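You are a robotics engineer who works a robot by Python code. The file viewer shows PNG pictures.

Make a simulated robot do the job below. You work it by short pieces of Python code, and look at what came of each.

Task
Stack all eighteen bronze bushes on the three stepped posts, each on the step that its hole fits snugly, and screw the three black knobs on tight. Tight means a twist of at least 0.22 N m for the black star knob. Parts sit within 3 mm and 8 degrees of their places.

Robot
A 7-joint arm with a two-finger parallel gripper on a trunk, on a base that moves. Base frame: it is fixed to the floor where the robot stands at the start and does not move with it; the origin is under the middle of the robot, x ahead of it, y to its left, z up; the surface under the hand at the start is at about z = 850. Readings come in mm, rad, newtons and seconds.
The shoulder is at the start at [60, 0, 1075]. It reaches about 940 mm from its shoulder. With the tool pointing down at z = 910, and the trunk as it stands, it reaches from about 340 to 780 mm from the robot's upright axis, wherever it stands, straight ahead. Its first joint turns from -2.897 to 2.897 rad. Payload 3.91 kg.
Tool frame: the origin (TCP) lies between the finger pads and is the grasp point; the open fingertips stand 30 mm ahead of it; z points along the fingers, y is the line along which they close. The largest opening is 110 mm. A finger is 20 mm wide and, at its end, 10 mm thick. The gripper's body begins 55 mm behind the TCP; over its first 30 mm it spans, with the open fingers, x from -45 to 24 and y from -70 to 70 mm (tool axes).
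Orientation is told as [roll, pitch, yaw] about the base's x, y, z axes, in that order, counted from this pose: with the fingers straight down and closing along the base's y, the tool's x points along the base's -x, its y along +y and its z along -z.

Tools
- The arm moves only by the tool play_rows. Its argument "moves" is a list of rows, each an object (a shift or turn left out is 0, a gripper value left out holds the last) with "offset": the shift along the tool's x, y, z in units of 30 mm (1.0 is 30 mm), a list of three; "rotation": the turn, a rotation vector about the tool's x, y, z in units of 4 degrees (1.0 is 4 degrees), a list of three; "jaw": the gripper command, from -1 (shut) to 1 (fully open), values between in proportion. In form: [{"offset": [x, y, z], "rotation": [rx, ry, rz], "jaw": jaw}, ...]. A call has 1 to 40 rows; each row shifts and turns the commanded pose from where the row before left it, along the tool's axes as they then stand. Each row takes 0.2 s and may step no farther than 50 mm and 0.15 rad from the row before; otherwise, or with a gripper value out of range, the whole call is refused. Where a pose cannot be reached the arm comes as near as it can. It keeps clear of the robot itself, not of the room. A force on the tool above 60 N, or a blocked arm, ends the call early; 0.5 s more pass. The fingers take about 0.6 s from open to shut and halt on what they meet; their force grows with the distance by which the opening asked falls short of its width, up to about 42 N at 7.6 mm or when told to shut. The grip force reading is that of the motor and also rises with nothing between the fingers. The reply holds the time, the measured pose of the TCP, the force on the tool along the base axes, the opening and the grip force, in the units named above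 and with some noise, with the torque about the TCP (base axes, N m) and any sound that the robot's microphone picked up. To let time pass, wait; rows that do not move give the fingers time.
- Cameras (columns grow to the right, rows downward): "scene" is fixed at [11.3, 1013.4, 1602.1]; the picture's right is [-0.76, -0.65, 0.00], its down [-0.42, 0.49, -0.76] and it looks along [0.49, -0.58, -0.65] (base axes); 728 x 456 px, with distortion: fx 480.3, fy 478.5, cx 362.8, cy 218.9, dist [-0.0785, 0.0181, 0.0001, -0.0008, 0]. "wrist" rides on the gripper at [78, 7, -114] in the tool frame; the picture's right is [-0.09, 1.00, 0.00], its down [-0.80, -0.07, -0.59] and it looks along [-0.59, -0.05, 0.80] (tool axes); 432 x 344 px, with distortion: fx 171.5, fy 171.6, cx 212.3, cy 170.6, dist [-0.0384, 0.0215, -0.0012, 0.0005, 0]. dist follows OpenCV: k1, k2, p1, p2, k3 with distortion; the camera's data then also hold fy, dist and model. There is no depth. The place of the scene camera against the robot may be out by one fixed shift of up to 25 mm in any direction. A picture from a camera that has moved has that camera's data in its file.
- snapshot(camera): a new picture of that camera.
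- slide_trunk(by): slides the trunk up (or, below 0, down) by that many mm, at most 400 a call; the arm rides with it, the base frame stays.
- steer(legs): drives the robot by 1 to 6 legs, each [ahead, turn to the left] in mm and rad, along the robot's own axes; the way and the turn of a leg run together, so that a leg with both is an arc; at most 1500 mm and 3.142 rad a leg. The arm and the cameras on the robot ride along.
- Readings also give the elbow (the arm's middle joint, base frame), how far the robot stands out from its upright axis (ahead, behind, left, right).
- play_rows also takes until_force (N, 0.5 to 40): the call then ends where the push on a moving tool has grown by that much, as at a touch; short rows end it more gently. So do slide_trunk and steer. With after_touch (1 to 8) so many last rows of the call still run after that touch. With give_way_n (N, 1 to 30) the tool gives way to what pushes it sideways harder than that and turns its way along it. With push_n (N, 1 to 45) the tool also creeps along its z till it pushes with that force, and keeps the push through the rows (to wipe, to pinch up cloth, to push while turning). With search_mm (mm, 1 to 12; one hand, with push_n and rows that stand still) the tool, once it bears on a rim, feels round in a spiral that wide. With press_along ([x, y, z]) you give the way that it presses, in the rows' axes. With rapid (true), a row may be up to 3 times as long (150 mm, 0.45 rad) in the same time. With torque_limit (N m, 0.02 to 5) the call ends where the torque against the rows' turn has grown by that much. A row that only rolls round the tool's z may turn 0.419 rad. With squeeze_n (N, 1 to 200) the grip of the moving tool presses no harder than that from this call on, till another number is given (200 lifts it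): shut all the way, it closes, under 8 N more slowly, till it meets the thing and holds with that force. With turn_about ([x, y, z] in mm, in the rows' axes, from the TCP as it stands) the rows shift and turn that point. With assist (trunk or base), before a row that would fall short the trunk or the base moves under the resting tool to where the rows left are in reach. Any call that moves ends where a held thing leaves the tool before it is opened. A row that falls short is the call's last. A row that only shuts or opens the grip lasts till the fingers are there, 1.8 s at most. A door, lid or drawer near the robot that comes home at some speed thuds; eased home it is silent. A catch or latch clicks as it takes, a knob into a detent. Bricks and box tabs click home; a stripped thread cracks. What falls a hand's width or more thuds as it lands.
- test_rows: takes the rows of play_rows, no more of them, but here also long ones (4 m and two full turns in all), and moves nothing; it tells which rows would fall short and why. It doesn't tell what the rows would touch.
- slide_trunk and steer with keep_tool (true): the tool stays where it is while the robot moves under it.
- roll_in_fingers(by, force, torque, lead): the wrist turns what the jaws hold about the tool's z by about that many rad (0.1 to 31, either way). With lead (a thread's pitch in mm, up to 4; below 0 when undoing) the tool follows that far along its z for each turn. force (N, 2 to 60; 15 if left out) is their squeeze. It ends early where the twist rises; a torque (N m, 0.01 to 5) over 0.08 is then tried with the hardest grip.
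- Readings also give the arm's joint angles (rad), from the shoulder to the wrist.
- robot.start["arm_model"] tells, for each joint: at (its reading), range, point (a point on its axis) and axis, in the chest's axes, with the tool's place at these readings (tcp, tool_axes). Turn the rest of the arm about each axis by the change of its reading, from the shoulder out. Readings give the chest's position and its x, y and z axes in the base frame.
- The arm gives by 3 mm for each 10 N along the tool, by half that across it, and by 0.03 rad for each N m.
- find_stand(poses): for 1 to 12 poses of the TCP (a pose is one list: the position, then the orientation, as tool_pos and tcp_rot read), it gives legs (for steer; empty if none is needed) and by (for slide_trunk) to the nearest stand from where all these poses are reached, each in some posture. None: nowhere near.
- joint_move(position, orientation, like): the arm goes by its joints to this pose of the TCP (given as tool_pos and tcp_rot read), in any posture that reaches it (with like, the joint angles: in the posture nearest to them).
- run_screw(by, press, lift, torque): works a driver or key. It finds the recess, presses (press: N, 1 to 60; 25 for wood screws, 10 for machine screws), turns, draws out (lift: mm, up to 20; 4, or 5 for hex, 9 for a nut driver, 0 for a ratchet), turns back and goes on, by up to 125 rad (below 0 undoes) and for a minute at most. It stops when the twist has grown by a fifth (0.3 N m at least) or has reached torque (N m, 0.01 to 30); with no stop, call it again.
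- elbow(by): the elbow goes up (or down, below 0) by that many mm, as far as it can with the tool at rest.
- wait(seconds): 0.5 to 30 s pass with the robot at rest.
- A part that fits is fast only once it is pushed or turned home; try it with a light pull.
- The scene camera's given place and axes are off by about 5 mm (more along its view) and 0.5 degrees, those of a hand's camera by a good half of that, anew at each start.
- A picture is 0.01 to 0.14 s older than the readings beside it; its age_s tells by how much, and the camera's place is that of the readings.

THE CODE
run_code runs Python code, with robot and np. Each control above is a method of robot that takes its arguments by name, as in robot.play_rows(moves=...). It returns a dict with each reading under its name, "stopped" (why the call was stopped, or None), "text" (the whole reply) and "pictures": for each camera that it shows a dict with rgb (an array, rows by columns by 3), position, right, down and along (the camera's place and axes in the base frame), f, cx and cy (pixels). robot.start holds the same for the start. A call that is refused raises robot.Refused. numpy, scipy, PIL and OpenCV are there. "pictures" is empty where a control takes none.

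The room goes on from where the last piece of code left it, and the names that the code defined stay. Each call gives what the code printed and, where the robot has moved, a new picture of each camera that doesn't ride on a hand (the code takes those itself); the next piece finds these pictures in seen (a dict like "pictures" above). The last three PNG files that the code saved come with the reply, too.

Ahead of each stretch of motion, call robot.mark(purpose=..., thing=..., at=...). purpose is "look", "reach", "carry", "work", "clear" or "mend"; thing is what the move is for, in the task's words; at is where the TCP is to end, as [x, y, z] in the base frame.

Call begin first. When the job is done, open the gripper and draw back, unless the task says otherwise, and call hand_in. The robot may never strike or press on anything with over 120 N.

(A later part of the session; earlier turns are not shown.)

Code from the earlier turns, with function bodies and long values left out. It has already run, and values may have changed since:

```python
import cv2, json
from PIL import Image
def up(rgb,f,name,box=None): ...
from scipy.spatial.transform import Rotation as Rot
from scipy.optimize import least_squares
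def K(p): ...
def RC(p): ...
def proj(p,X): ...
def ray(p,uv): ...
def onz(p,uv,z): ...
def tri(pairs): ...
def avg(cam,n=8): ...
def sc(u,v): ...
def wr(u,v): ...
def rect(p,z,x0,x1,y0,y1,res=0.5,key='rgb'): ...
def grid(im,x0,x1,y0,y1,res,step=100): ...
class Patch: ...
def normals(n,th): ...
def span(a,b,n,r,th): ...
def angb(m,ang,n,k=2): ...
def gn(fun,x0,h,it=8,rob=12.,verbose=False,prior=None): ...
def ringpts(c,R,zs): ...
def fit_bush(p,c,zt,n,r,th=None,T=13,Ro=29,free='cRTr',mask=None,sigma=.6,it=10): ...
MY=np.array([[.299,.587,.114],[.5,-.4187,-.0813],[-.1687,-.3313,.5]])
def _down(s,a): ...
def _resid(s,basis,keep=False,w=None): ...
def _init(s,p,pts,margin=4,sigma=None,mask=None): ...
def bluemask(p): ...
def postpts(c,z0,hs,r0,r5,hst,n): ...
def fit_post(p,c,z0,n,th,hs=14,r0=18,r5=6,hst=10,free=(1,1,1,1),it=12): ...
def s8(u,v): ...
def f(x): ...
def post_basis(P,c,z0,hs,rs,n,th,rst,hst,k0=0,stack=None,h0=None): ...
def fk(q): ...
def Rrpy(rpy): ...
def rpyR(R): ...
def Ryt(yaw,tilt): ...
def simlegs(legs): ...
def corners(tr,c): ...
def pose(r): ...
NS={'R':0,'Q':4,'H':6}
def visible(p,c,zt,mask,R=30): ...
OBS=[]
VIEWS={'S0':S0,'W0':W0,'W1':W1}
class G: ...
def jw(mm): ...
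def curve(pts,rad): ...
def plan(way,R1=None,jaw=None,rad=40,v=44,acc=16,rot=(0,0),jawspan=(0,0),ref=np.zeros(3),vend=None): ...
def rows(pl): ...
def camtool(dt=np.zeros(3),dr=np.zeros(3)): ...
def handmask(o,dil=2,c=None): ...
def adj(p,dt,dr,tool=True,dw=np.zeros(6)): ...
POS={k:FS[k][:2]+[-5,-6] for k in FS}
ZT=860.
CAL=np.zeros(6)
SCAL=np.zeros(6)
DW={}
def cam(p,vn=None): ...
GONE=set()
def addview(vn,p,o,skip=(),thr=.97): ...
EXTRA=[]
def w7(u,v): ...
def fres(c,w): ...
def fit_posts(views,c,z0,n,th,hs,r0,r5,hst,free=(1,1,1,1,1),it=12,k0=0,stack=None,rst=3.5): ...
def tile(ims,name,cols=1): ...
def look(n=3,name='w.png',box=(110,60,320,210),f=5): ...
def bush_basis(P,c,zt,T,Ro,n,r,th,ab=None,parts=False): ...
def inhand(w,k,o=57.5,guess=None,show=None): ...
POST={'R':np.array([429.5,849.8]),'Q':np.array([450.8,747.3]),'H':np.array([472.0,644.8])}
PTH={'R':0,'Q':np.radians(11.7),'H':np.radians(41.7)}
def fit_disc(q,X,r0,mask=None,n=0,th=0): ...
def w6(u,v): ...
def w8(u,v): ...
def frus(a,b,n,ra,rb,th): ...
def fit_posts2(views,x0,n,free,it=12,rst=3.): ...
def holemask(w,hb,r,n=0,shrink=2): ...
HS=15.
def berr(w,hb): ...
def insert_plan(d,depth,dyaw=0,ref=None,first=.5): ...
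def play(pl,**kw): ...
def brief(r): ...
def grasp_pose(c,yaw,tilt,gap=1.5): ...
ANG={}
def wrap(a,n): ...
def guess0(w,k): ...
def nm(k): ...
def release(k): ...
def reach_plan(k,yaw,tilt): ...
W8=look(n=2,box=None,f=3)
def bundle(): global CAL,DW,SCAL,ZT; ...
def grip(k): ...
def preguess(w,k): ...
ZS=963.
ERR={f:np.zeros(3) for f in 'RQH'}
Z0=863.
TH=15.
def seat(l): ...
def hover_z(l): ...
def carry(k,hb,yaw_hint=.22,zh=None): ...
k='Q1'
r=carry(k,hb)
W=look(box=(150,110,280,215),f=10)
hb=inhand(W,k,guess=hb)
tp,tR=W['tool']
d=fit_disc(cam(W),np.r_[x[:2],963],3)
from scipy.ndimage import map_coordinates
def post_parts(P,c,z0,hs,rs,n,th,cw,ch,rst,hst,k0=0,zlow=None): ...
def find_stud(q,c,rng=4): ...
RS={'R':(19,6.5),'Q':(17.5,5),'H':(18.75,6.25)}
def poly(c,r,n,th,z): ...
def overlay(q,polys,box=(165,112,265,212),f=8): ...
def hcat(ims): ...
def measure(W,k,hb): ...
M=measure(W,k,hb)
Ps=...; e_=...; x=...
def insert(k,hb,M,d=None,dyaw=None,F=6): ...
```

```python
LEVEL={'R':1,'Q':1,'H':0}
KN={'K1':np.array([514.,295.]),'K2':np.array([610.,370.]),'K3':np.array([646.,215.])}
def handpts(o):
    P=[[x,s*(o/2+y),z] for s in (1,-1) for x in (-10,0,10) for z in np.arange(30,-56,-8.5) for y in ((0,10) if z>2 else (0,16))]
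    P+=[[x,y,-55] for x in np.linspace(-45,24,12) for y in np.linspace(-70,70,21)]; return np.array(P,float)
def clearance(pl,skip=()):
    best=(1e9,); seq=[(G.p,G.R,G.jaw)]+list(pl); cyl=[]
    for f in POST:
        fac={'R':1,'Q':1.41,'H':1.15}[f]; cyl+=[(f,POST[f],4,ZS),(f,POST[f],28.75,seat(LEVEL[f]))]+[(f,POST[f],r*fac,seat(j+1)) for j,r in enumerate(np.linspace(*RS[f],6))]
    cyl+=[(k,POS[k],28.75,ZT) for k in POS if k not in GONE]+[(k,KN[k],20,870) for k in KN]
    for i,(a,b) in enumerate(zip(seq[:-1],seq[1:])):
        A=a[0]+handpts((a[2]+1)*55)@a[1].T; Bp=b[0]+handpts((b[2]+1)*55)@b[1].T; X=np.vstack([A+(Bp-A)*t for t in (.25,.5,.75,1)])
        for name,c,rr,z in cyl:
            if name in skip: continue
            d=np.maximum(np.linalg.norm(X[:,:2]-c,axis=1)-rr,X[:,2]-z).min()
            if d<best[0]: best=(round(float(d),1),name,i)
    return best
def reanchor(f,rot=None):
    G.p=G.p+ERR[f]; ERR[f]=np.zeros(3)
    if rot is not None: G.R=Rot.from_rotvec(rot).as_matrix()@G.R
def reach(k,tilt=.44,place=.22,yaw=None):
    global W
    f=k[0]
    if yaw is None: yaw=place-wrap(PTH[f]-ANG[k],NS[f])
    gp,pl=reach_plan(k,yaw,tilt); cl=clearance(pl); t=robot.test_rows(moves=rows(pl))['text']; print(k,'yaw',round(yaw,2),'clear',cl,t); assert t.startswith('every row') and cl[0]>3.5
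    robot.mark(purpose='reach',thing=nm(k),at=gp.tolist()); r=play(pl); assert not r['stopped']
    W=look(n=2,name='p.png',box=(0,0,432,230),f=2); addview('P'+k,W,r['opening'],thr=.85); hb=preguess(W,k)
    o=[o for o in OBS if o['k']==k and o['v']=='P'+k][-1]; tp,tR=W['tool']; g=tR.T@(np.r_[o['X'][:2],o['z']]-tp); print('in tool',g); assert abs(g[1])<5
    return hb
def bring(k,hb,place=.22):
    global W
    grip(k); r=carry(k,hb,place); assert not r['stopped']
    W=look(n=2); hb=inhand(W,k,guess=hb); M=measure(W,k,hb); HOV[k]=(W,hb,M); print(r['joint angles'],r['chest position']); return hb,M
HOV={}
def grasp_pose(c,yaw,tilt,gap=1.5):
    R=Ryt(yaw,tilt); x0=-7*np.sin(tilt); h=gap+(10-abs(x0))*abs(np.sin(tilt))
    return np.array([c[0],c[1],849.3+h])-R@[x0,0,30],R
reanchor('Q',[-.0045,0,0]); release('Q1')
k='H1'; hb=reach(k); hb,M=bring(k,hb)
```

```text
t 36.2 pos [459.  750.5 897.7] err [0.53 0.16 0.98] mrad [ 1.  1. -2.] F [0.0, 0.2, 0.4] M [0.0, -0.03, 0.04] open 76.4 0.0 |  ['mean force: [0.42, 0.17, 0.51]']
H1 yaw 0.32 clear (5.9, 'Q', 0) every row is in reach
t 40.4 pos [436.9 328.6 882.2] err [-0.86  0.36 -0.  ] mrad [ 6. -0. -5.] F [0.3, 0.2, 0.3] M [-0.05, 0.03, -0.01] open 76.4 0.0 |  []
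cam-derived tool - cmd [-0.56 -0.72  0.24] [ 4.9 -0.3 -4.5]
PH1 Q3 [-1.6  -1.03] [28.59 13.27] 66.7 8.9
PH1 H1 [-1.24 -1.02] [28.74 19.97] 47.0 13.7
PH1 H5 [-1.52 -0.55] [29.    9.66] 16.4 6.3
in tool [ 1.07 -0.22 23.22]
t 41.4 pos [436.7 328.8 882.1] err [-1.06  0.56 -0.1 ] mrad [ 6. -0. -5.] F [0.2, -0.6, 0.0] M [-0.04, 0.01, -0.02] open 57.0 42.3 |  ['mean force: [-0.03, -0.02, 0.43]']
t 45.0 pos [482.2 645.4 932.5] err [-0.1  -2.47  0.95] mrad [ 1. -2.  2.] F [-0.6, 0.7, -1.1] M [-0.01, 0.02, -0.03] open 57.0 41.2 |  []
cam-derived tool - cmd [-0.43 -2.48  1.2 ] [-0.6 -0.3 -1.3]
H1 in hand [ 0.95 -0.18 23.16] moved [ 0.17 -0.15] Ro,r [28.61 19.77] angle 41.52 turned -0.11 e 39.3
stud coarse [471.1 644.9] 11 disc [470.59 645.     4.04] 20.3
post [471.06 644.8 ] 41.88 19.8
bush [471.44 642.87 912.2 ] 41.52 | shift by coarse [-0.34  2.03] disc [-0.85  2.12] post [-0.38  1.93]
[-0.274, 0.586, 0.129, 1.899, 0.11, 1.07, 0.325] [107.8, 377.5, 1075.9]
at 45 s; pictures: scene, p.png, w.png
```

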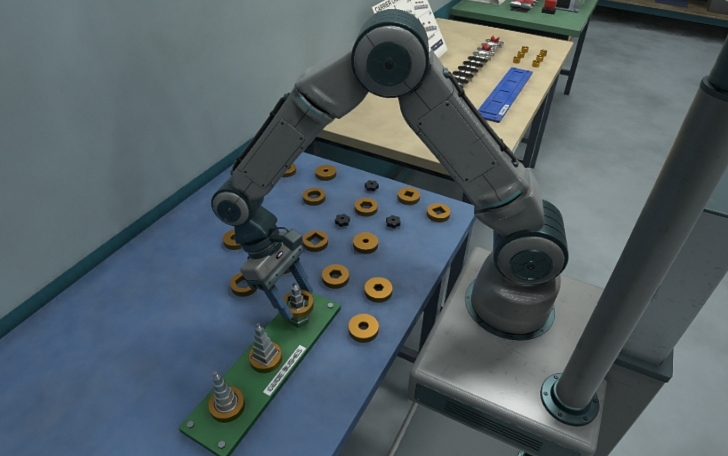

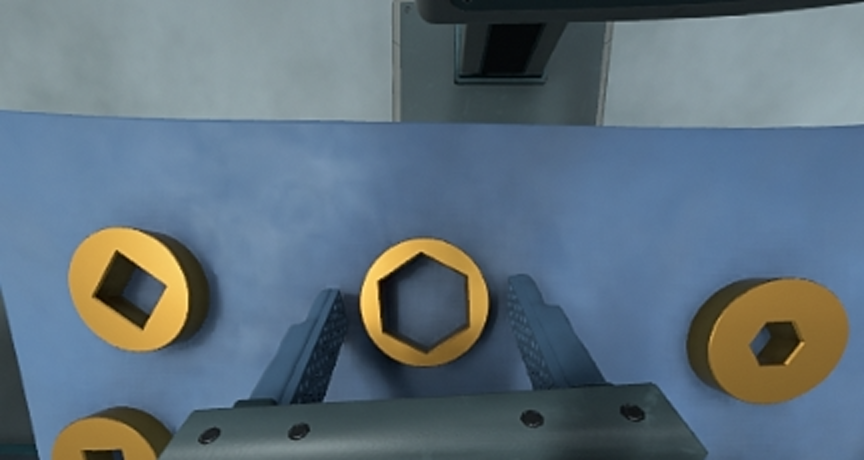

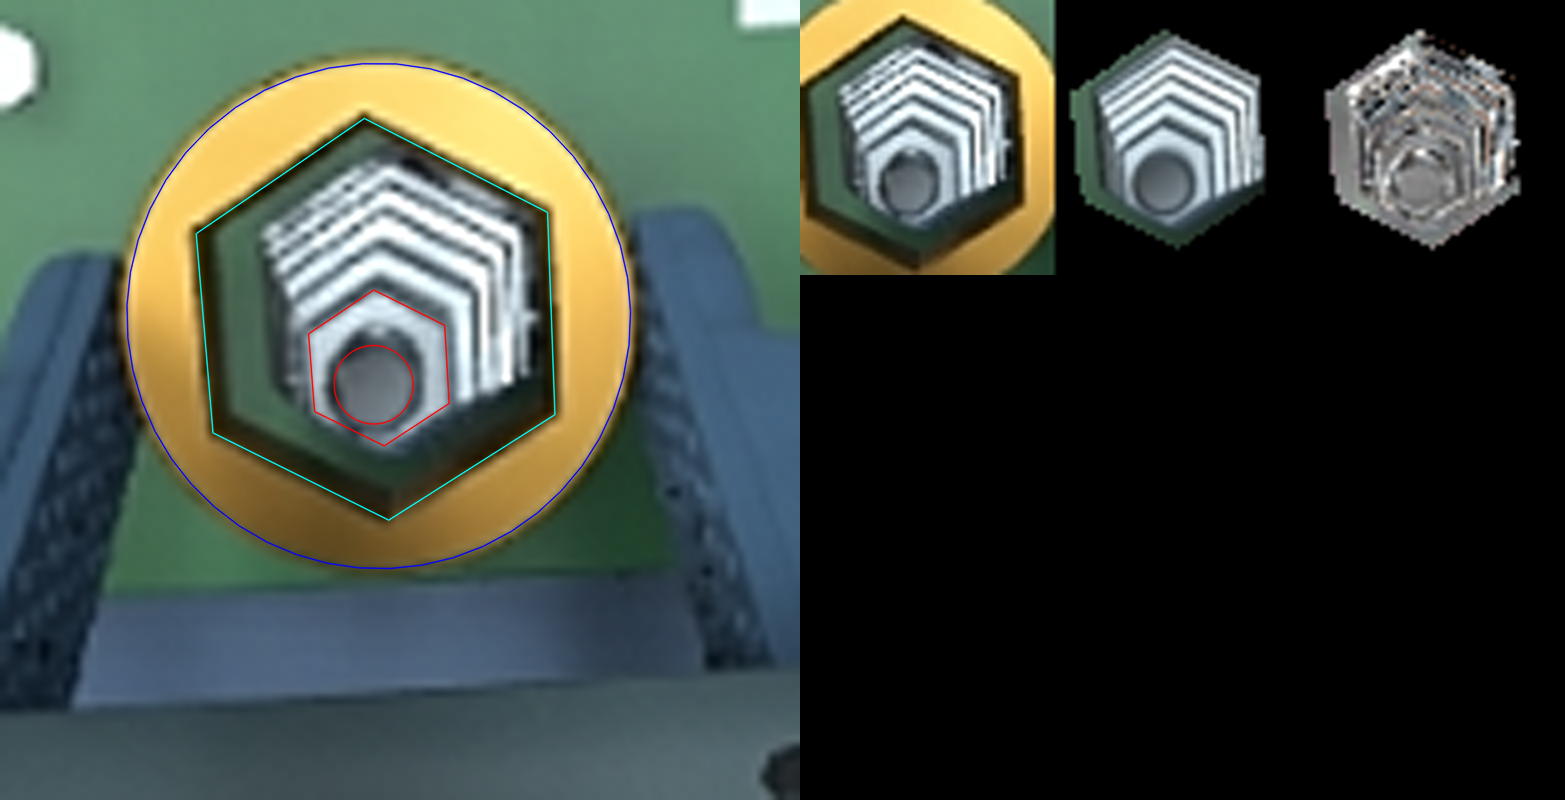

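```python
_ih=inhand
def inhand(w,k,o=57.3,guess=None,show=None):
    q=cam(w); tp,tR=w['tool']; m=handmask(o+3,0,camtool(CAL[:3],CAL[3:])); g=tp+tR@guess[0]; n=NS[k[0]]
    v=tR@guess[1]; th=np.arctan2(v[1],v[0]); r0=np.linspace(*RS[k[0]],6)[int(k[1])-1]+.85
    X,e,P=fit_bush(q,g[:2],g[2],n,r0,th,T=15,Ro=28.5,free='c',mask=m,it=5)
    X,e,P=fit_bush(q,X[:2],g[2],n,X[4],X[5],T=15,Ro=28.5,free='cRr',mask=m,it=6)
    B=q['position']+(np.r_[X[:2],g[2]]-q['position'])*28.3/X[2]
    b=tR.T@(B-tp); print(k,'in hand',b,'moved',X[:2]-g[:2],'Ro,r',X[[2,4]],'turned',round(np.degrees(X[5]-th),2),'e',round(e,1))
    if show: Image.fromarray(P.show(6)).save(show)
    return b,tR.T@[np.cos(X[5]),np.sin(X[5]),0]
hb=inhand(W,k,guess=hb); M['b']=W['tool'][0]+W['tool'][1]@hb[0]
top=insert(k,hb,M,d=M['post']-M['b'][:2])
W7=look(n=1,box=(150,110,280,215),f=6)
```

```text
H1 in hand [ 1.78 -0.1  21.69] moved [ 0.02 -0.  ] Ro,r [28.61 19.9 ] turned 0.28 e 39.4
t 47.1 pos [482.7 647.5 908.6] err [ 0.65 -2.28  0.  ] mrad [-0. -2. -3.] F [0.5, -0.8, -2.4] M [-0.01, -0.02, 0.02] open 57.0 42.2 | stopped in row 8: the force on the tool changed by as much as was asked []
above seat 11.7 ERR [ 0.21 -1.78  1.06]
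cam-derived tool - cmd [ 0.04 -1.53  1.13] [ 0.5  0.2 -3.7]
at 47 s; pictures: scene, w.png
```

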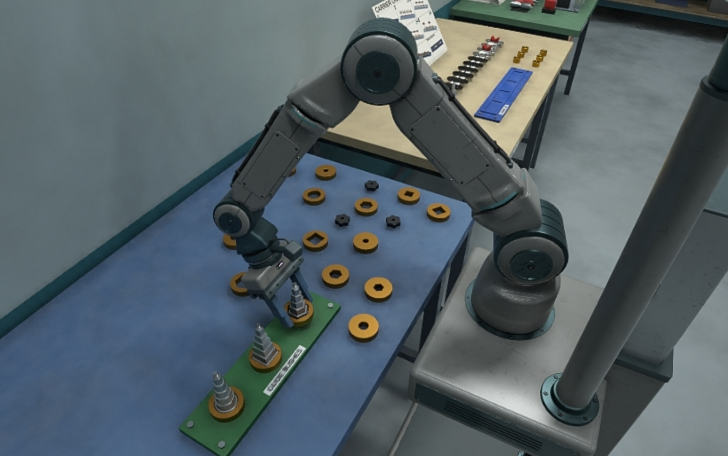

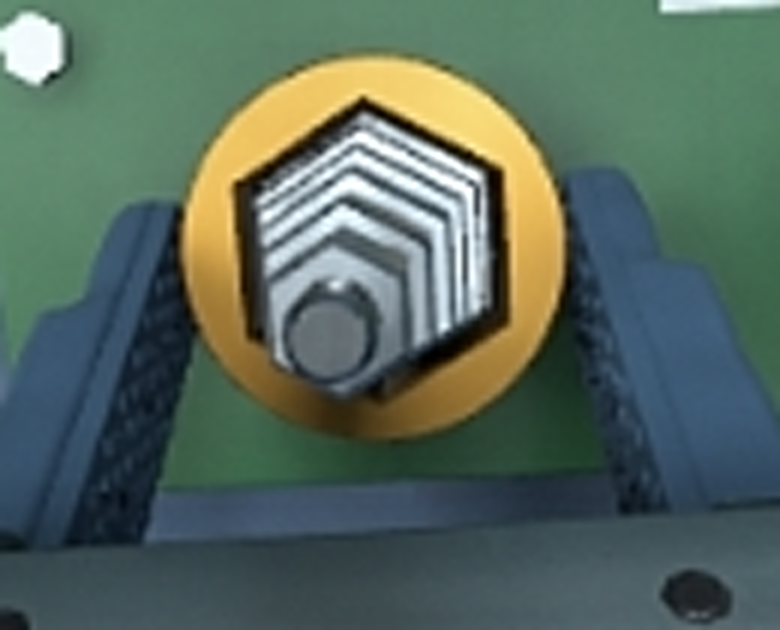

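```python
hb7=inhand(W7,k,guess=hb); M7=measure(W7,k,hb7)
def finish(k,hb,top,d=(0,0),F=10):
    l=int(k[1]); b=G.p+G.R@hb[0]; hs=[q for q in [22,19.5,17,14.7,12.2,8.5,4.5,1.7,-.2,-1.8] if q<top-.5]
    r=play([(b+[d[0],d[1],q-top]-G.R@hb[0],G.R,G.jaw) for q in hs],until_force=F); p_,R_=pose(r); top=(p_+R_@hb[0])[2]-seat(l); print('above seat',round(top,1)); return top
top=finish(k,hb7,12.2,d=np.clip(M7['post']-M7['b'][:2],-.5,.5))
W7=look(n=1,name='p.png',box=(150,110,280,215),f=6)
```

```text
H1 in hand [ 1.84 -0.13 21.47] moved [ 0.07 -0.02] Ro,r [28.34 19.7 ] turned 0.29 e 34.7
stud coarse [471.5 645.5] 39 disc [471.56 645.39   2.91] 19.4
post [471.34 645.37] 41.63 17.0
bush [471.57 645.79 891.1 ] 42.13 | shift by coarse [-0.07 -0.29] disc [-0.01 -0.4 ] post [-0.23 -0.42]
t 48.4 pos [482.7 646.5 897.1] err [ 0.88 -2.87  2.5 ] mrad [ 1.  1. -1.] F [-2.2, -2.6, 3.9] M [0.01, -0.01, 0.02] open 57.0 42.6 |  []
above seat 0.5
cam-derived tool - cmd [ 0.78 -1.91  3.02] [-0.   0.8 -4.9]
at 48 s; pictures: scene, w.png, p.png
```

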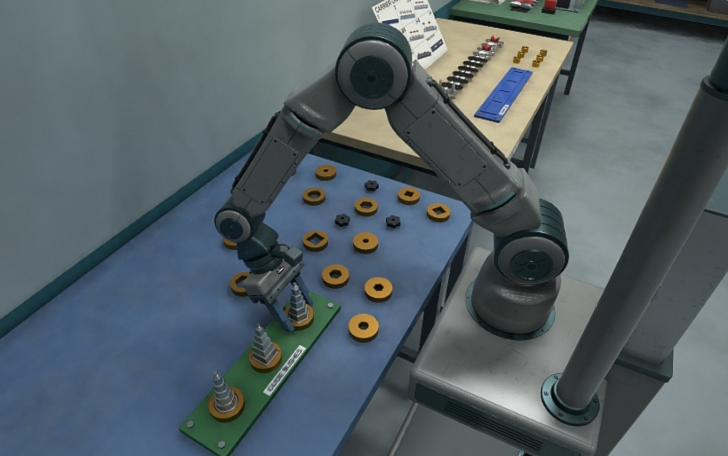

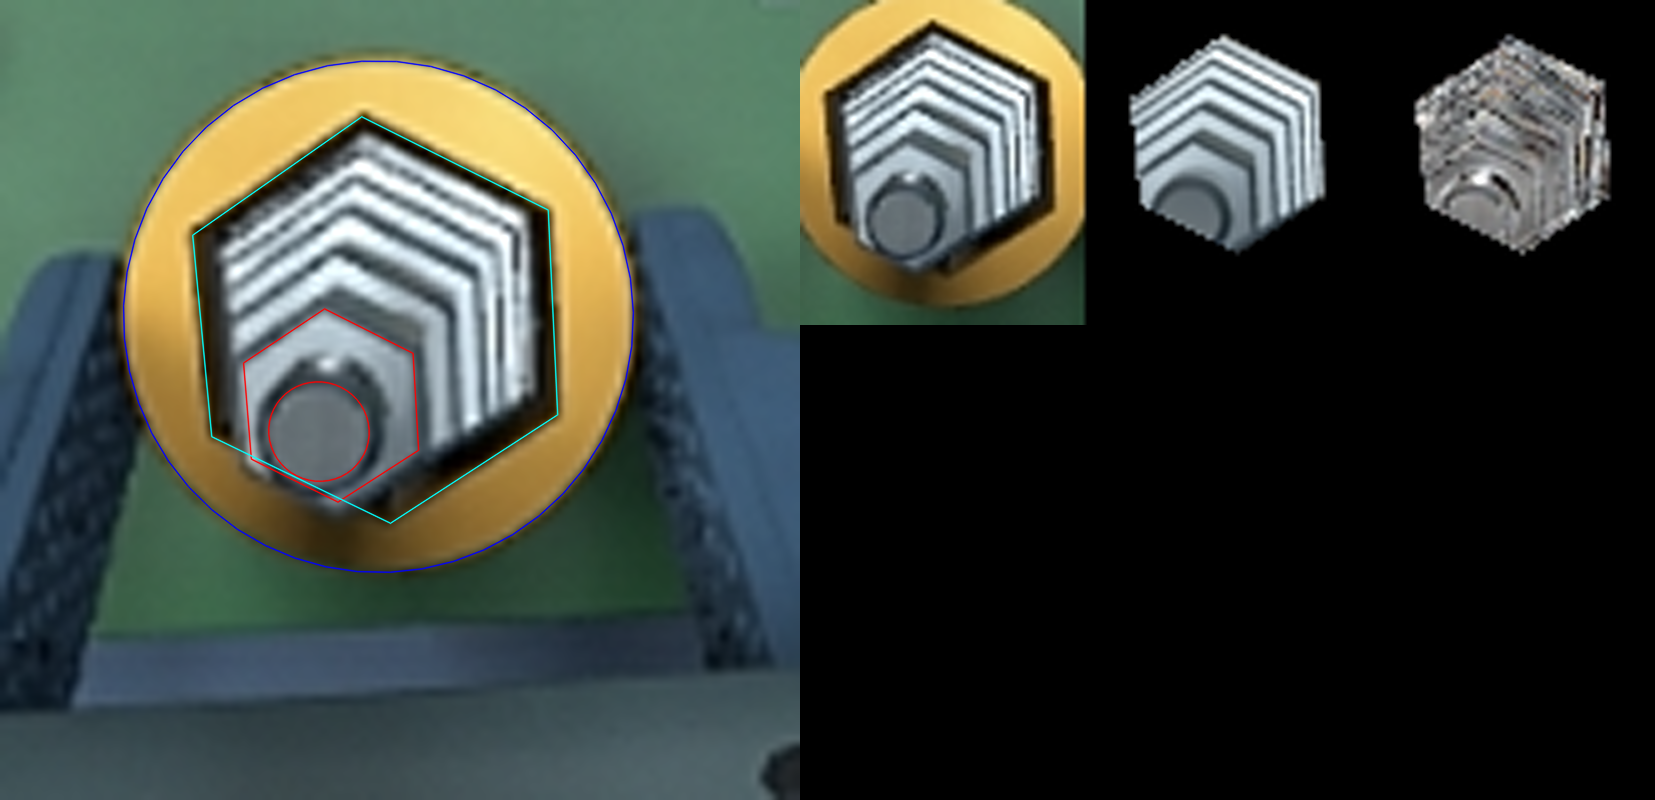

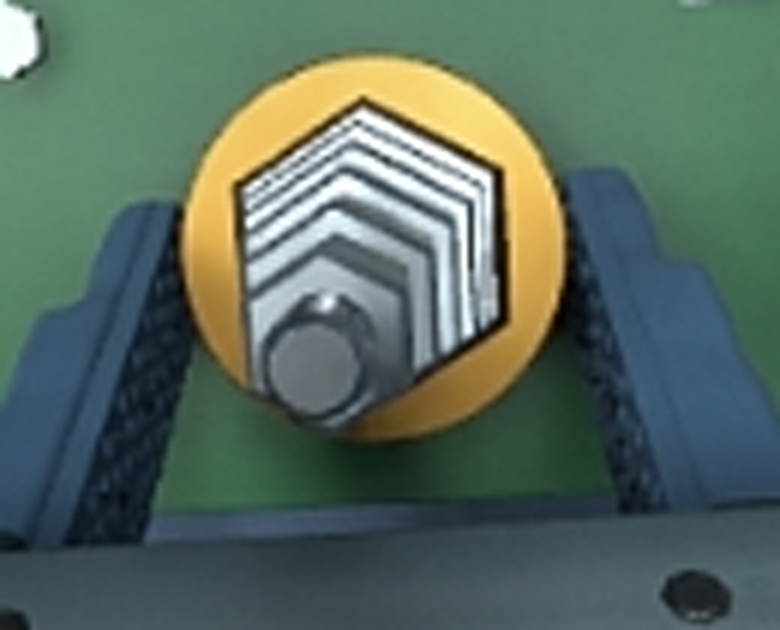

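```python
def done(k,gain=.5):
    f=k[0]; LEVEL[f]=int(k[1]); print('ERR',ERR[f]); G.p=G.p+ERR[f]*gain; ERR[f]=np.zeros(3); release(k)
done('H1')
k='R2'; hb=reach(k); hb,M=bring(k,hb)
```

```text
ERR [ 0.21 -1.78  1.06]
t 49.8 pos [482.7 646.7 897. ] err [ 0.77 -1.78  1.87] mrad [ 3. -2. -2.] F [-0.3, 0.0, 0.8] M [0.02, 0.02, 0.04] open 76.5 0.1 |  ['mean force: [-0.18, -0.49, 0.13]']
R2 yaw 0.22 clear (6.0, 'H', 0) every row is in reach
t 53.9 pos [742.3 346.  881.1] err [-0.87  0.71 -1.1 ] mrad [ 1. -1.  2.] F [-0.4, 0.0, 0.7] M [-0.04, 0.04, -0.03] open 75.9 0.2 |  []
cam-derived tool - cmd [-0.35  0.1   0.24] [ 0.2 -0.  -1.3]
PR2 R2 [0.72 0.07] [28.8  17.63] 0.0 13.0
in tool [-0.58 -0.29 22.46]
t 54.9 pos [742.6 345.7 881.2] err [-0.57  0.41 -1.  ] mrad [ 1. -1. -0.] F [0.2, -0.6, 0.1] M [0.0, 0.03, 0.0] open 57.2 42.0 |  ['mean force: [0.05, -0.31, 0.78]']
t 59.8 pos [440.  852.7 949.3] err [1.37 0.03 2.73] mrad [ 2. -3. -0.] F [-0.3, -0.7, -1.8] M [0.0, -0.01, 0.04] open 57.2 42.3 |  []
cam-derived tool - cmd [ 0.7  -0.55  1.74] [ 0.2 -3.  -0.5]
R2 in hand [ 0.79 -0.15 20.37] moved [-0.04 -0.28] Ro,r [28.76 17.63] turned 0.0 e 31.6
stud coarse [428.4 850.3] 42 disc [428.65 850.19   2.89] 33.9
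post [428.93 850.2 ] 0.0 23.5
bush [430.25 849.94 930.19] 0.0 | shift by coarse [-1.85  0.36] disc [-1.6   0.24] post [-1.32  0.26]
[-0.588, 0.799, 0.188, 1.426, 0.166, 1.257, 0.667] [107.6, 377.6, 1075.9]
at 60 s; pictures: scene, p.png, w.png
```

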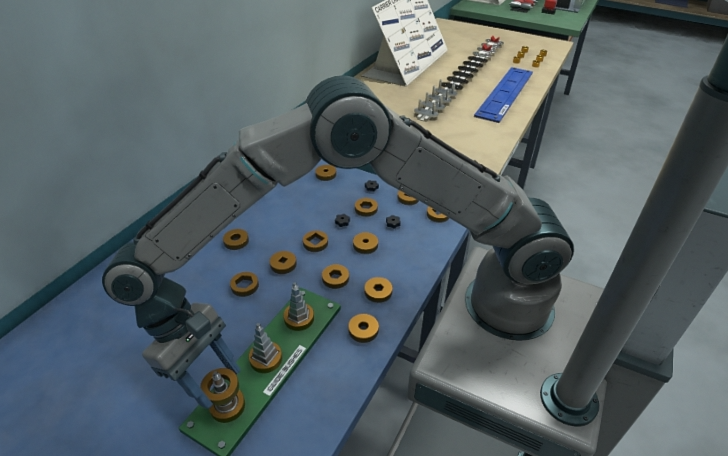

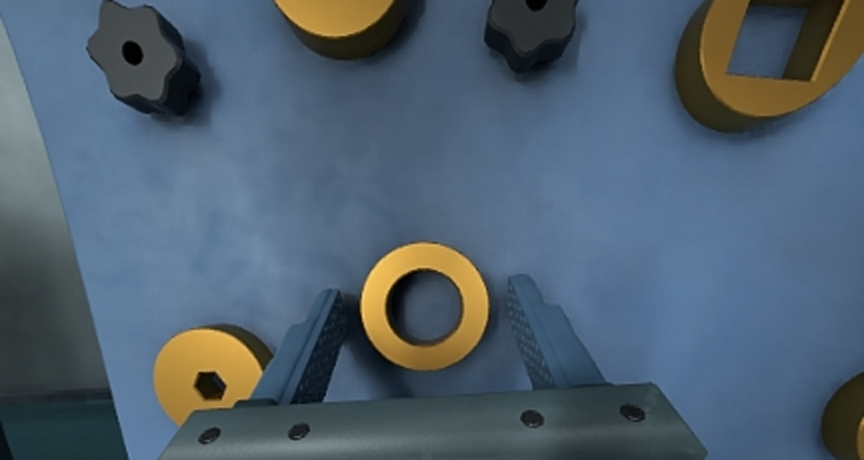

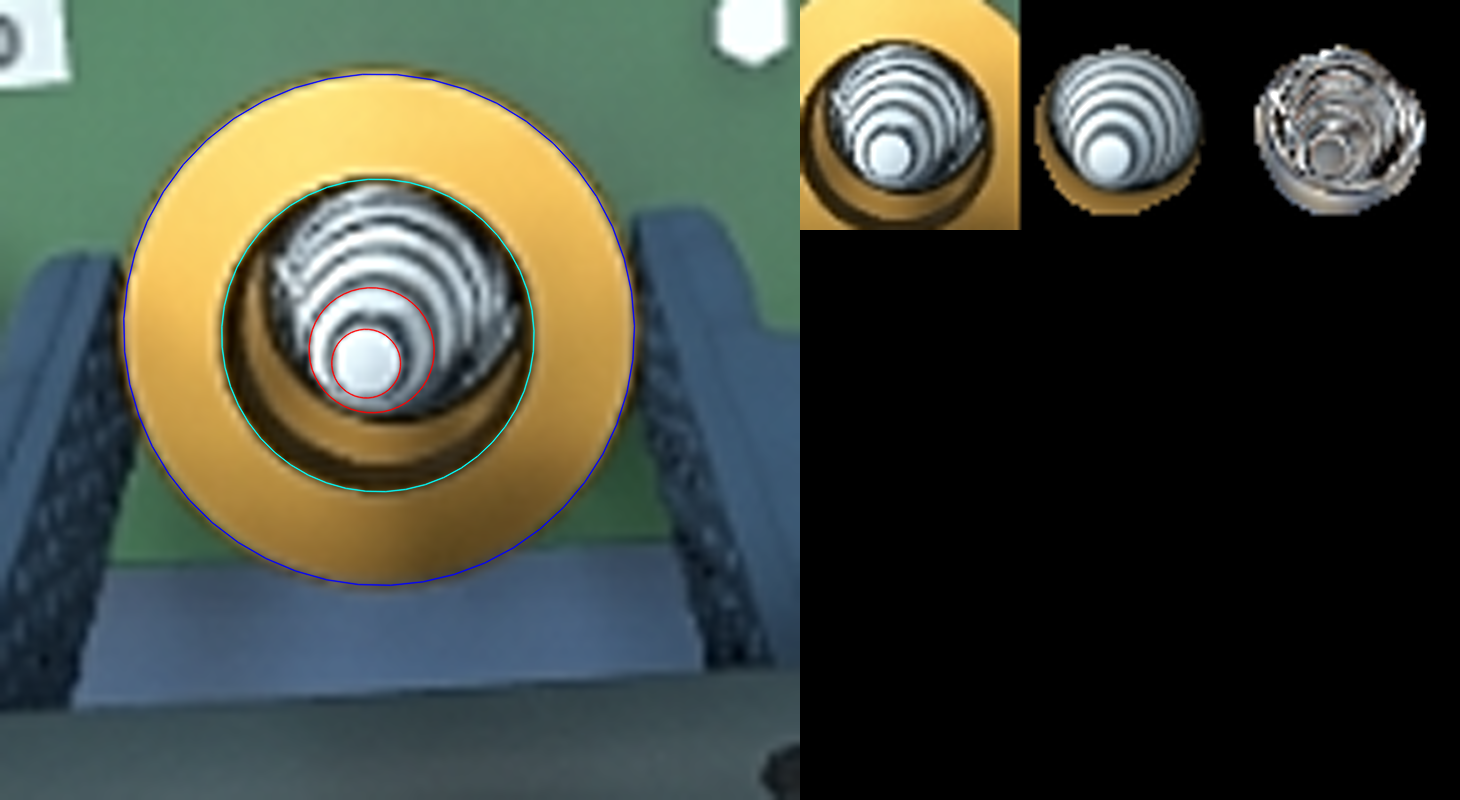

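```python
def seat_it(k,hb,M,d=None,dyaw=None):
    top=insert(k,hb,M,d=M['post']-M['b'][:2] if d is None else d,dyaw=dyaw,F=10)
    w=look(n=1,name='a.png',box=(150,110,280,215),f=4); SEATED[k]=w; h=inhand(w,k,guess=hb); tp,tR=w['tool']; t2=(tp+tR@h[0])[2]-seat(int(k[1])); print('by camera',round(t2,1))
    assert top<2.2 and t2<3, 'not seated'
SEATED={}
seat_it(k,hb,M); done(k)
k='Q2'; hb=reach(k); hb,M=bring(k,hb)
```

```text
t 62.4 pos [439.2 852.7 911.5] err [ 1.89 -0.23  4.42] mrad [ 1. -1.  2.] F [-0.3, -1.3, 2.5] M [-0.08, -0.05, -0.01] open 57.2 42.0 |  []
above seat 0.4 ERR [ 1.62 -0.04  2.21]
cam-derived tool - cmd [1.93 1.63 3.41] [-0.3 -2.4  0.2]
R2 in hand [ 0.85 -0.22 20.16] moved [ 0.07 -0.08] Ro,r [28.34 17.34] turned 0.0 e 29.6
by camera -0.4
ERR [ 1.62 -0.04  2.21]
t 63.4 pos [439.2 853.2 911.5] err [1.08 0.29 3.31] mrad [ 2. -2.  0.] F [-0.6, -0.1, -1.1] M [-0.02, -0.03, 0.0] open 76.2 0.2 |  ['mean force: [0.26, 0.11, -0.55]']
Q2 yaw 0.01 clear (7.3, 'R', 0) every row is in reach
t 67.9 pos [620.2 459.7 884.2] err [-1.26 -1.4   2.  ] mrad [ 3. -1.  2.] F [0.4, -0.4, -0.8] M [-0.02, -0.02, 0.0] open 76.2 0.1 |  []
cam-derived tool - cmd [-0.93 -1.91  0.72] [ 0.9  0.4 -0.4]
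PQ2 R6 [-1.04 -0.62] [28.49  7.42] 0.0 3.7
PQ2 Q2 [-0.99 -0.83] [28.54 15.92] 0.0 10.0
PQ2 H3 [-1.12 -0.24] [28.51 14.68] 3.0 8.0
in tool [ 0.19  1.06 23.36]
t 68.8 pos [620.3 459.5 884.1] err [-1.16 -1.6   1.9 ] mrad [ 6. -1. -1.] F [-0.2, 0.3, 0.3] M [0.03, -0.02, 0.01] open 57.0 42.3 |  ['mean force: [-0.28, -0.21, 0.26]']
t 72.9 pos [460.5 750.6 948. ] err [0.01 0.03 0.94] mrad [ 0.  2. -1.] F [-0.8, -0.2, -1.5] M [-0.01, 0.01, 0.01] open 57.0 41.8 |  []
cam-derived tool - cmd [ 1.62  0.59 -0.19] [-1.2 -0.8 -3.8]
Q2 in hand [ 0.62 -0.12 22.71] moved [-0.01 -0.16] Ro,r [28.44 15.85] turned 0.04 e 30.1
stud coarse [451.2 747.4] 45 disc [451.24 747.36   2.89] 22.4
post [451.14 747.18] 11.77 26.5
bush [452.14 748.86 926.57] 11.53 | shift by coarse [-0.94 -1.46] disc [-0.9  -1.51] post [-1.   -1.68]
[-0.431, 0.663, 0.176, 1.698, 0.148, 1.159, 0.515] [107.6, 377.6, 1075.9]
at 73 s; pictures: scene, a.png, p.png, w.png
```

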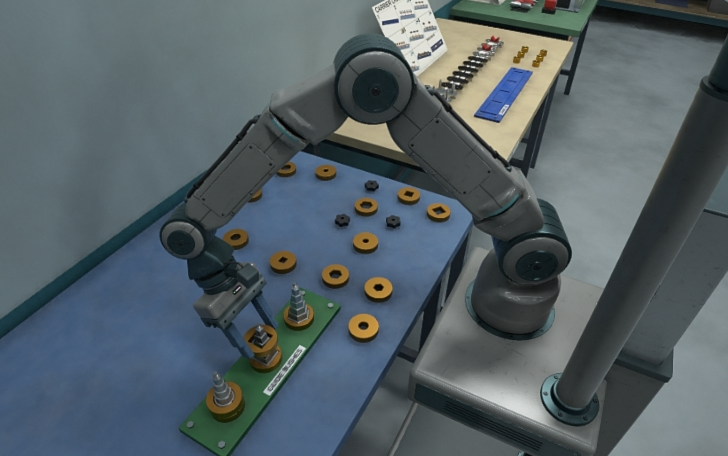

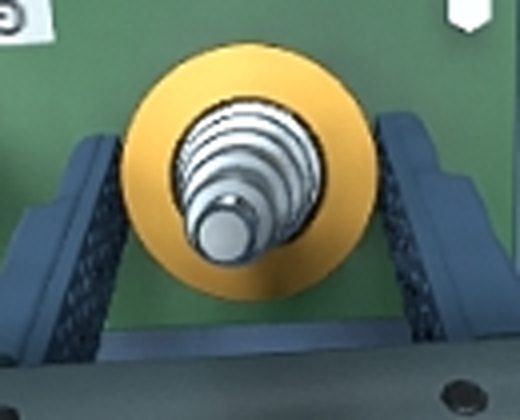

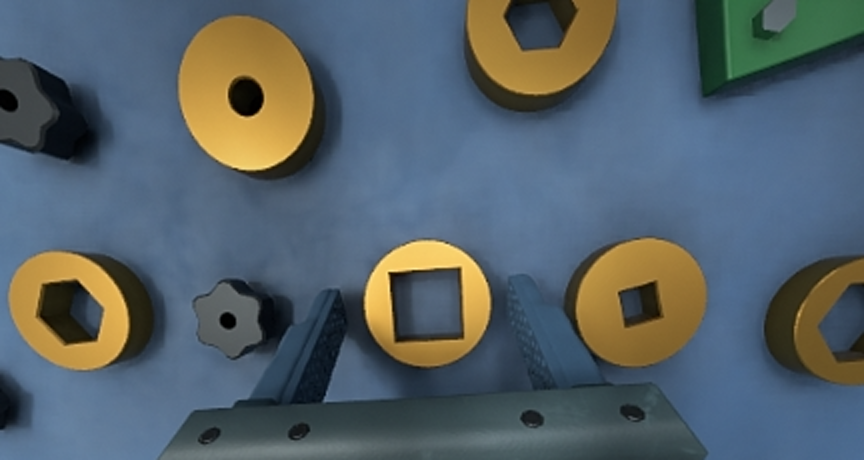

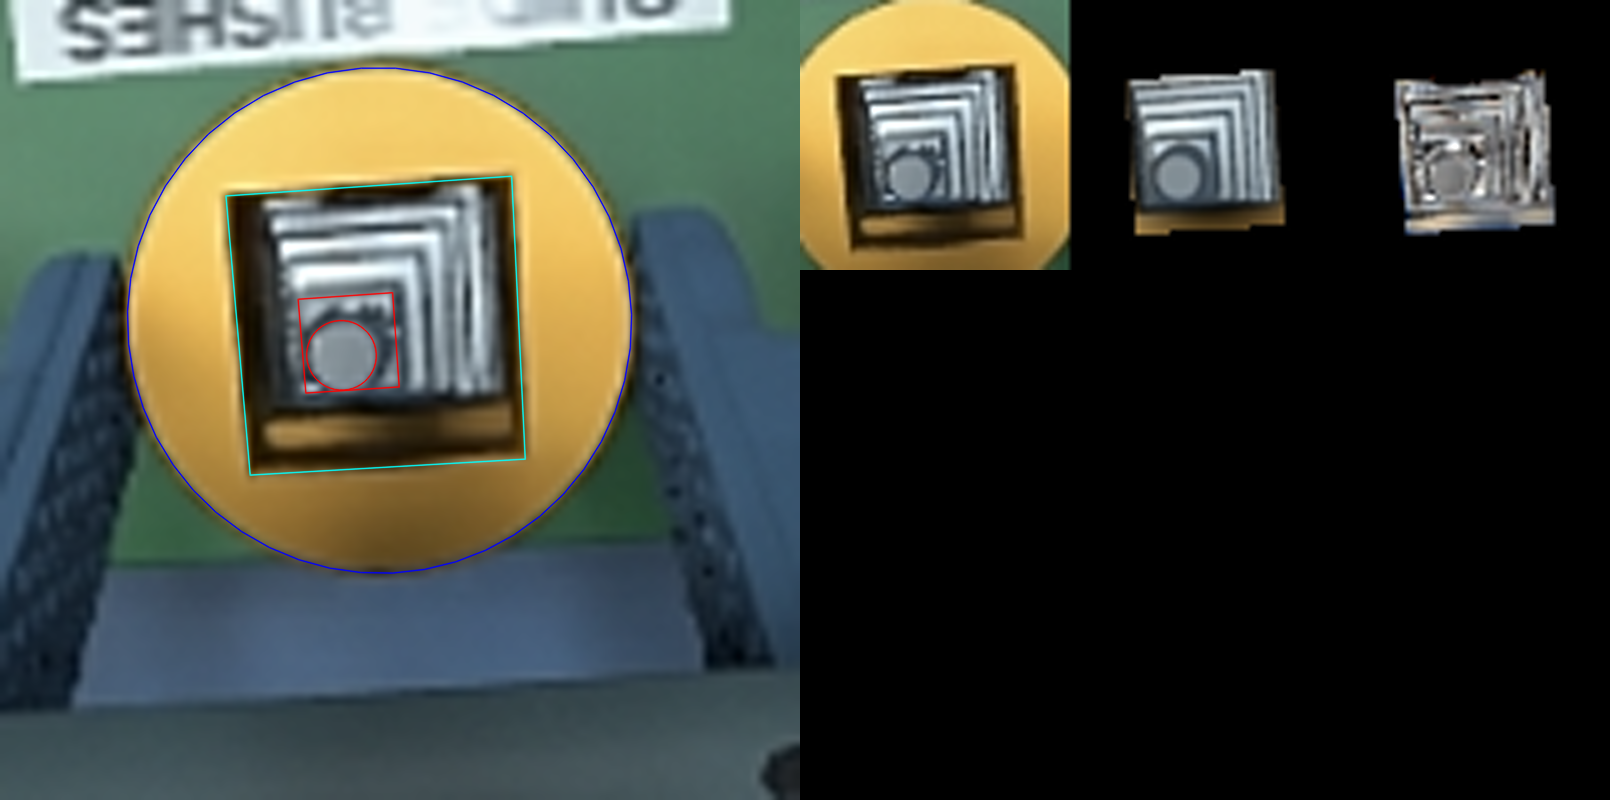

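```python
seat_it(k,hb,M); done(k)
k='H2'; hb=reach(k); hb,M=bring(k,hb)
```

```text
t 75.4 pos [459.5 749.8 913.5] err [0.02 0.89 2.4 ] mrad [ 5. -1. -7.] F [0.7, 2.2, -1.0] M [0.09, -0.03, 0.03] open 57.0 42.1 |  []
above seat 0.2 ERR [1.09 1.82 0.38]
cam-derived tool - cmd [0.78 0.3  1.46] [ 3.1 -1.1 -3.8]
Q2 in hand [ 0.72 -0.12 22.17] moved [0.19 0.01] Ro,r [28.4  15.84] turned 0.09 e 26.6
by camera -0.2
ERR [1.09 1.82 0.38]
t 76.4 pos [460.1 748.4 913.3] err [ 0.08 -1.42  2.01] mrad [ 3. -1. -7.] F [-0.2, -0.5, 1.1] M [0.02, 0.02, -0.03] open 76.1 0.1 |  ['mean force: [0.27, 0.05, -0.12]']
H2 yaw 0.56 clear (8.6, 'Q', 0) every row is in reach
t 79.7 pos [639.3 657.5 883.8] err [ 0.42 -0.74  1.6 ] mrad [ 7. -0. -2.] F [0.1, 0.8, -1.0] M [0.01, -0.03, 0.01] open 76.1 0.0 |  []
cam-derived tool - cmd [1.85 0.06 1.2 ] [ 8.3 -0.5 -3.5]
PH2 Q5 [0.41 1.44] [28.59  8.41] 13.1 5.5
PH2 H2 [0.54 1.51] [28.63 17.46] 1.7 8.3
in tool [ 0.37  1.74 23.92]
t 80.7 pos [639.5 657.4 884. ] err [ 0.62 -0.84  1.8 ] mrad [ 2.  5. -2.] F [-0.6, -0.2, 1.2] M [0.03, -0.05, 0.03] open 57.1 42.1 |  ['mean force: [-0.41, -0.27, 0.45]']
t 83.7 pos [482.8 646.9 947.9] err [ 0.8  -0.79  0.41] mrad [ 2.  3. -0.] F [0.4, -0.5, -2.6] M [0.0, -0.01, 0.02] open 57.1 42.0 |  []
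cam-derived tool - cmd [ 0.14 -2.11  1.91] [-0.4  1.9 -1. ]
H2 in hand [ 1.16 -0.13 22.22] moved [ 0.23 -0.19] Ro,r [28.65 17.42] turned -0.45 e 30.5
stud coarse [471.3 644.1] 23 disc [470.95 644.3    4.21] 20.9
post [471.24 644.05] 41.72 20.3
bush [471.84 643.27 929.81] 41.19 | shift by coarse [-0.54  0.83] disc [-0.89  1.03] post [-0.6   0.79]
[-0.271, 0.559, 0.131, 1.89, 0.115, 1.107, 0.337] [107.7, 377.4, 1075.9]
at 84 s; pictures: scene, a.png, p.png, w.png
```

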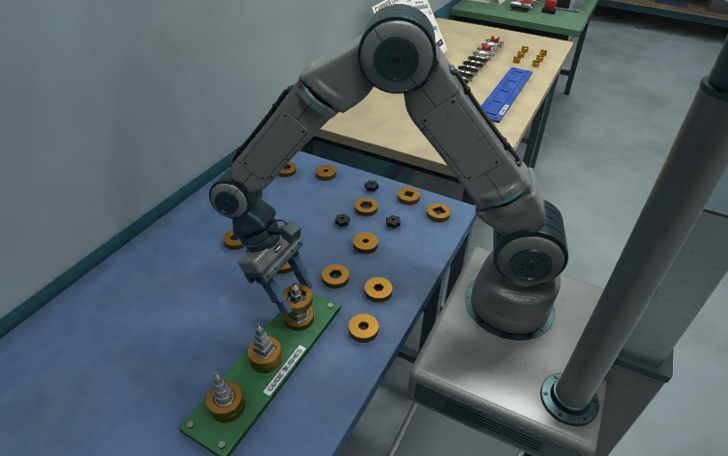

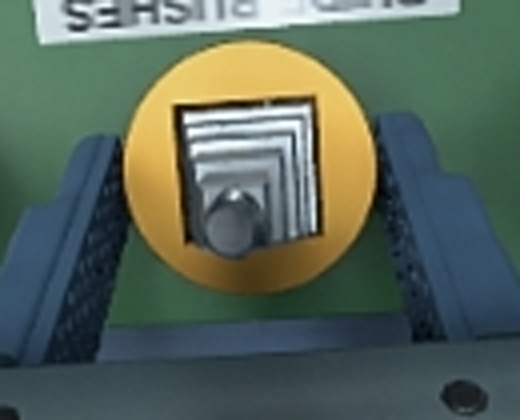

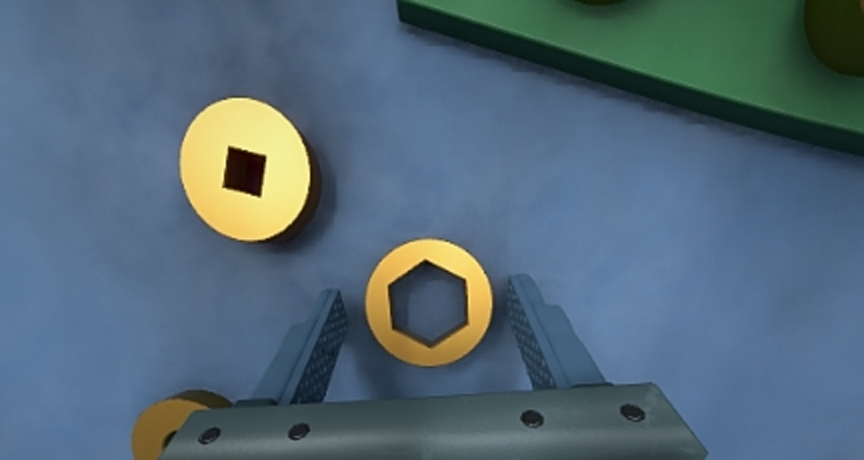

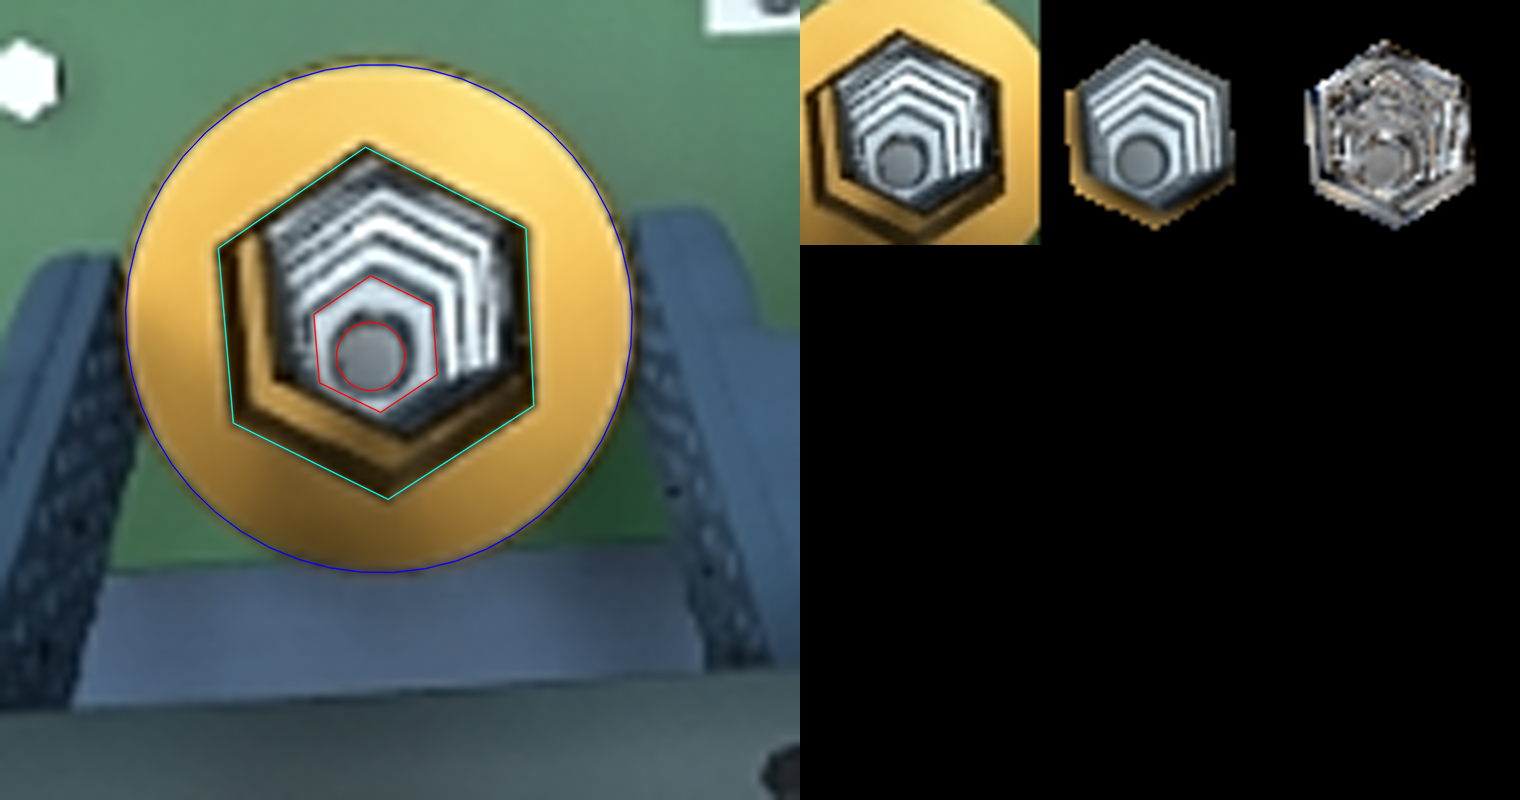

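```python
seat_it(k,hb,M); done(k)
G.R=Rot.from_rotvec([.0018,0,-.0015]).as_matrix()@G.R
for kk,opts in (('R3',[(0.05,.12),(0.05,0),(0.05,-.08),(1.5,.44)]),('Q6',[(.62,.2),(.62,.12),(.62,0),(-.95,.44),(-1.1,.44),(1.5,.44)]),('R4',[(.22,.44),(.22,.38),(.9,.44)]),('H6',[(.22,.44),(.22,.3),(.7,.44)])):
    for yaw,tilt in opts:
        gp,pl=reach_plan(kk,yaw,tilt); wc=gp-pl[-1][1][:,2]*205; print(kk,yaw,tilt,round(np.linalg.norm(wc-[166,391,1076])),robot.test_rows(moves=rows(pl))['text'][:150])
```

```text
t 86.2 pos [482.  647.5 912.5] err [ 0.62 -1.07  2.87] mrad [ 5.  0. -1.] F [2.7, 1.4, 5.5] M [0.1, -0.1, -0.01] open 57.1 41.9 |  []
above seat -0.1 ERR [ 0.55 -0.66  1.18]
cam-derived tool - cmd [ 0.99 -0.91  3.31] [ 5.  -0.5 -3.9]
H2 in hand [ 1.23 -0.12 21.85] moved [0.13 0.02] Ro,r [28.37 17.31] turned 0.16 e 29.9
by camera 0.7
ERR [ 0.55 -0.66  1.18]
t 87.2 pos [481.9 647.8 912.6] err [ 0.24 -0.44  2.38] mrad [ 5.  0. -1.] F [-0.5, -0.8, 0.1] M [0.01, -0.01, 0.01] open 76.5 0.1 |  ['mean force: [0.53, 0.05, -0.82]']
R3 0.05 0.12 748 would fall short: row 16 (row 16: the arm is stretched; short by 38.0 mm and 0.017 rad; no clear posture reaches the last pose from here; it does with
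R3 0.05 0 721 every row is in reach
R3 0.05 -0.08 703 every row is in reach
R3 1.5 0.44 723 every row is in reach
Q6 0.62 0.2 742 would fall short: row 14 (row 14: the arm is stretched; short by 25.0 mm and 0.017 rad; no clear posture reaches the last pose from here; it does with
Q6 0.62 0.12 727 every row is in reach
Q6 0.62 0 703 every row is in reach
Q6 -0.95 0.44 759 would fall short: row 13, 14, 15 (row 13: the arm is stretched; short by 8.0 mm and 0.017 rad; no clear posture reaches the last pose from here; it do
Q6 -1.1 0.44 747 would fall short: row 14 (row 14: the arm is stretched; short by 34.0 mm and 0.087 rad; no clear posture reaches the last pose from here; it does with
Q6 1.5 0.44 724 every row is in reach
R4 0.22 0.44 715 every row is in reach
R4 0.22 0.38 703 every row is in reach
R4 0.9 0.44 701 every row is in reach
H6 0.22 0.44 726 every row is in reach
H6 0.22 0.3 699 every row is in reach
H6 0.7 0.44 700 every row is in reach
at 87 s; pictures: scene, a.png
```

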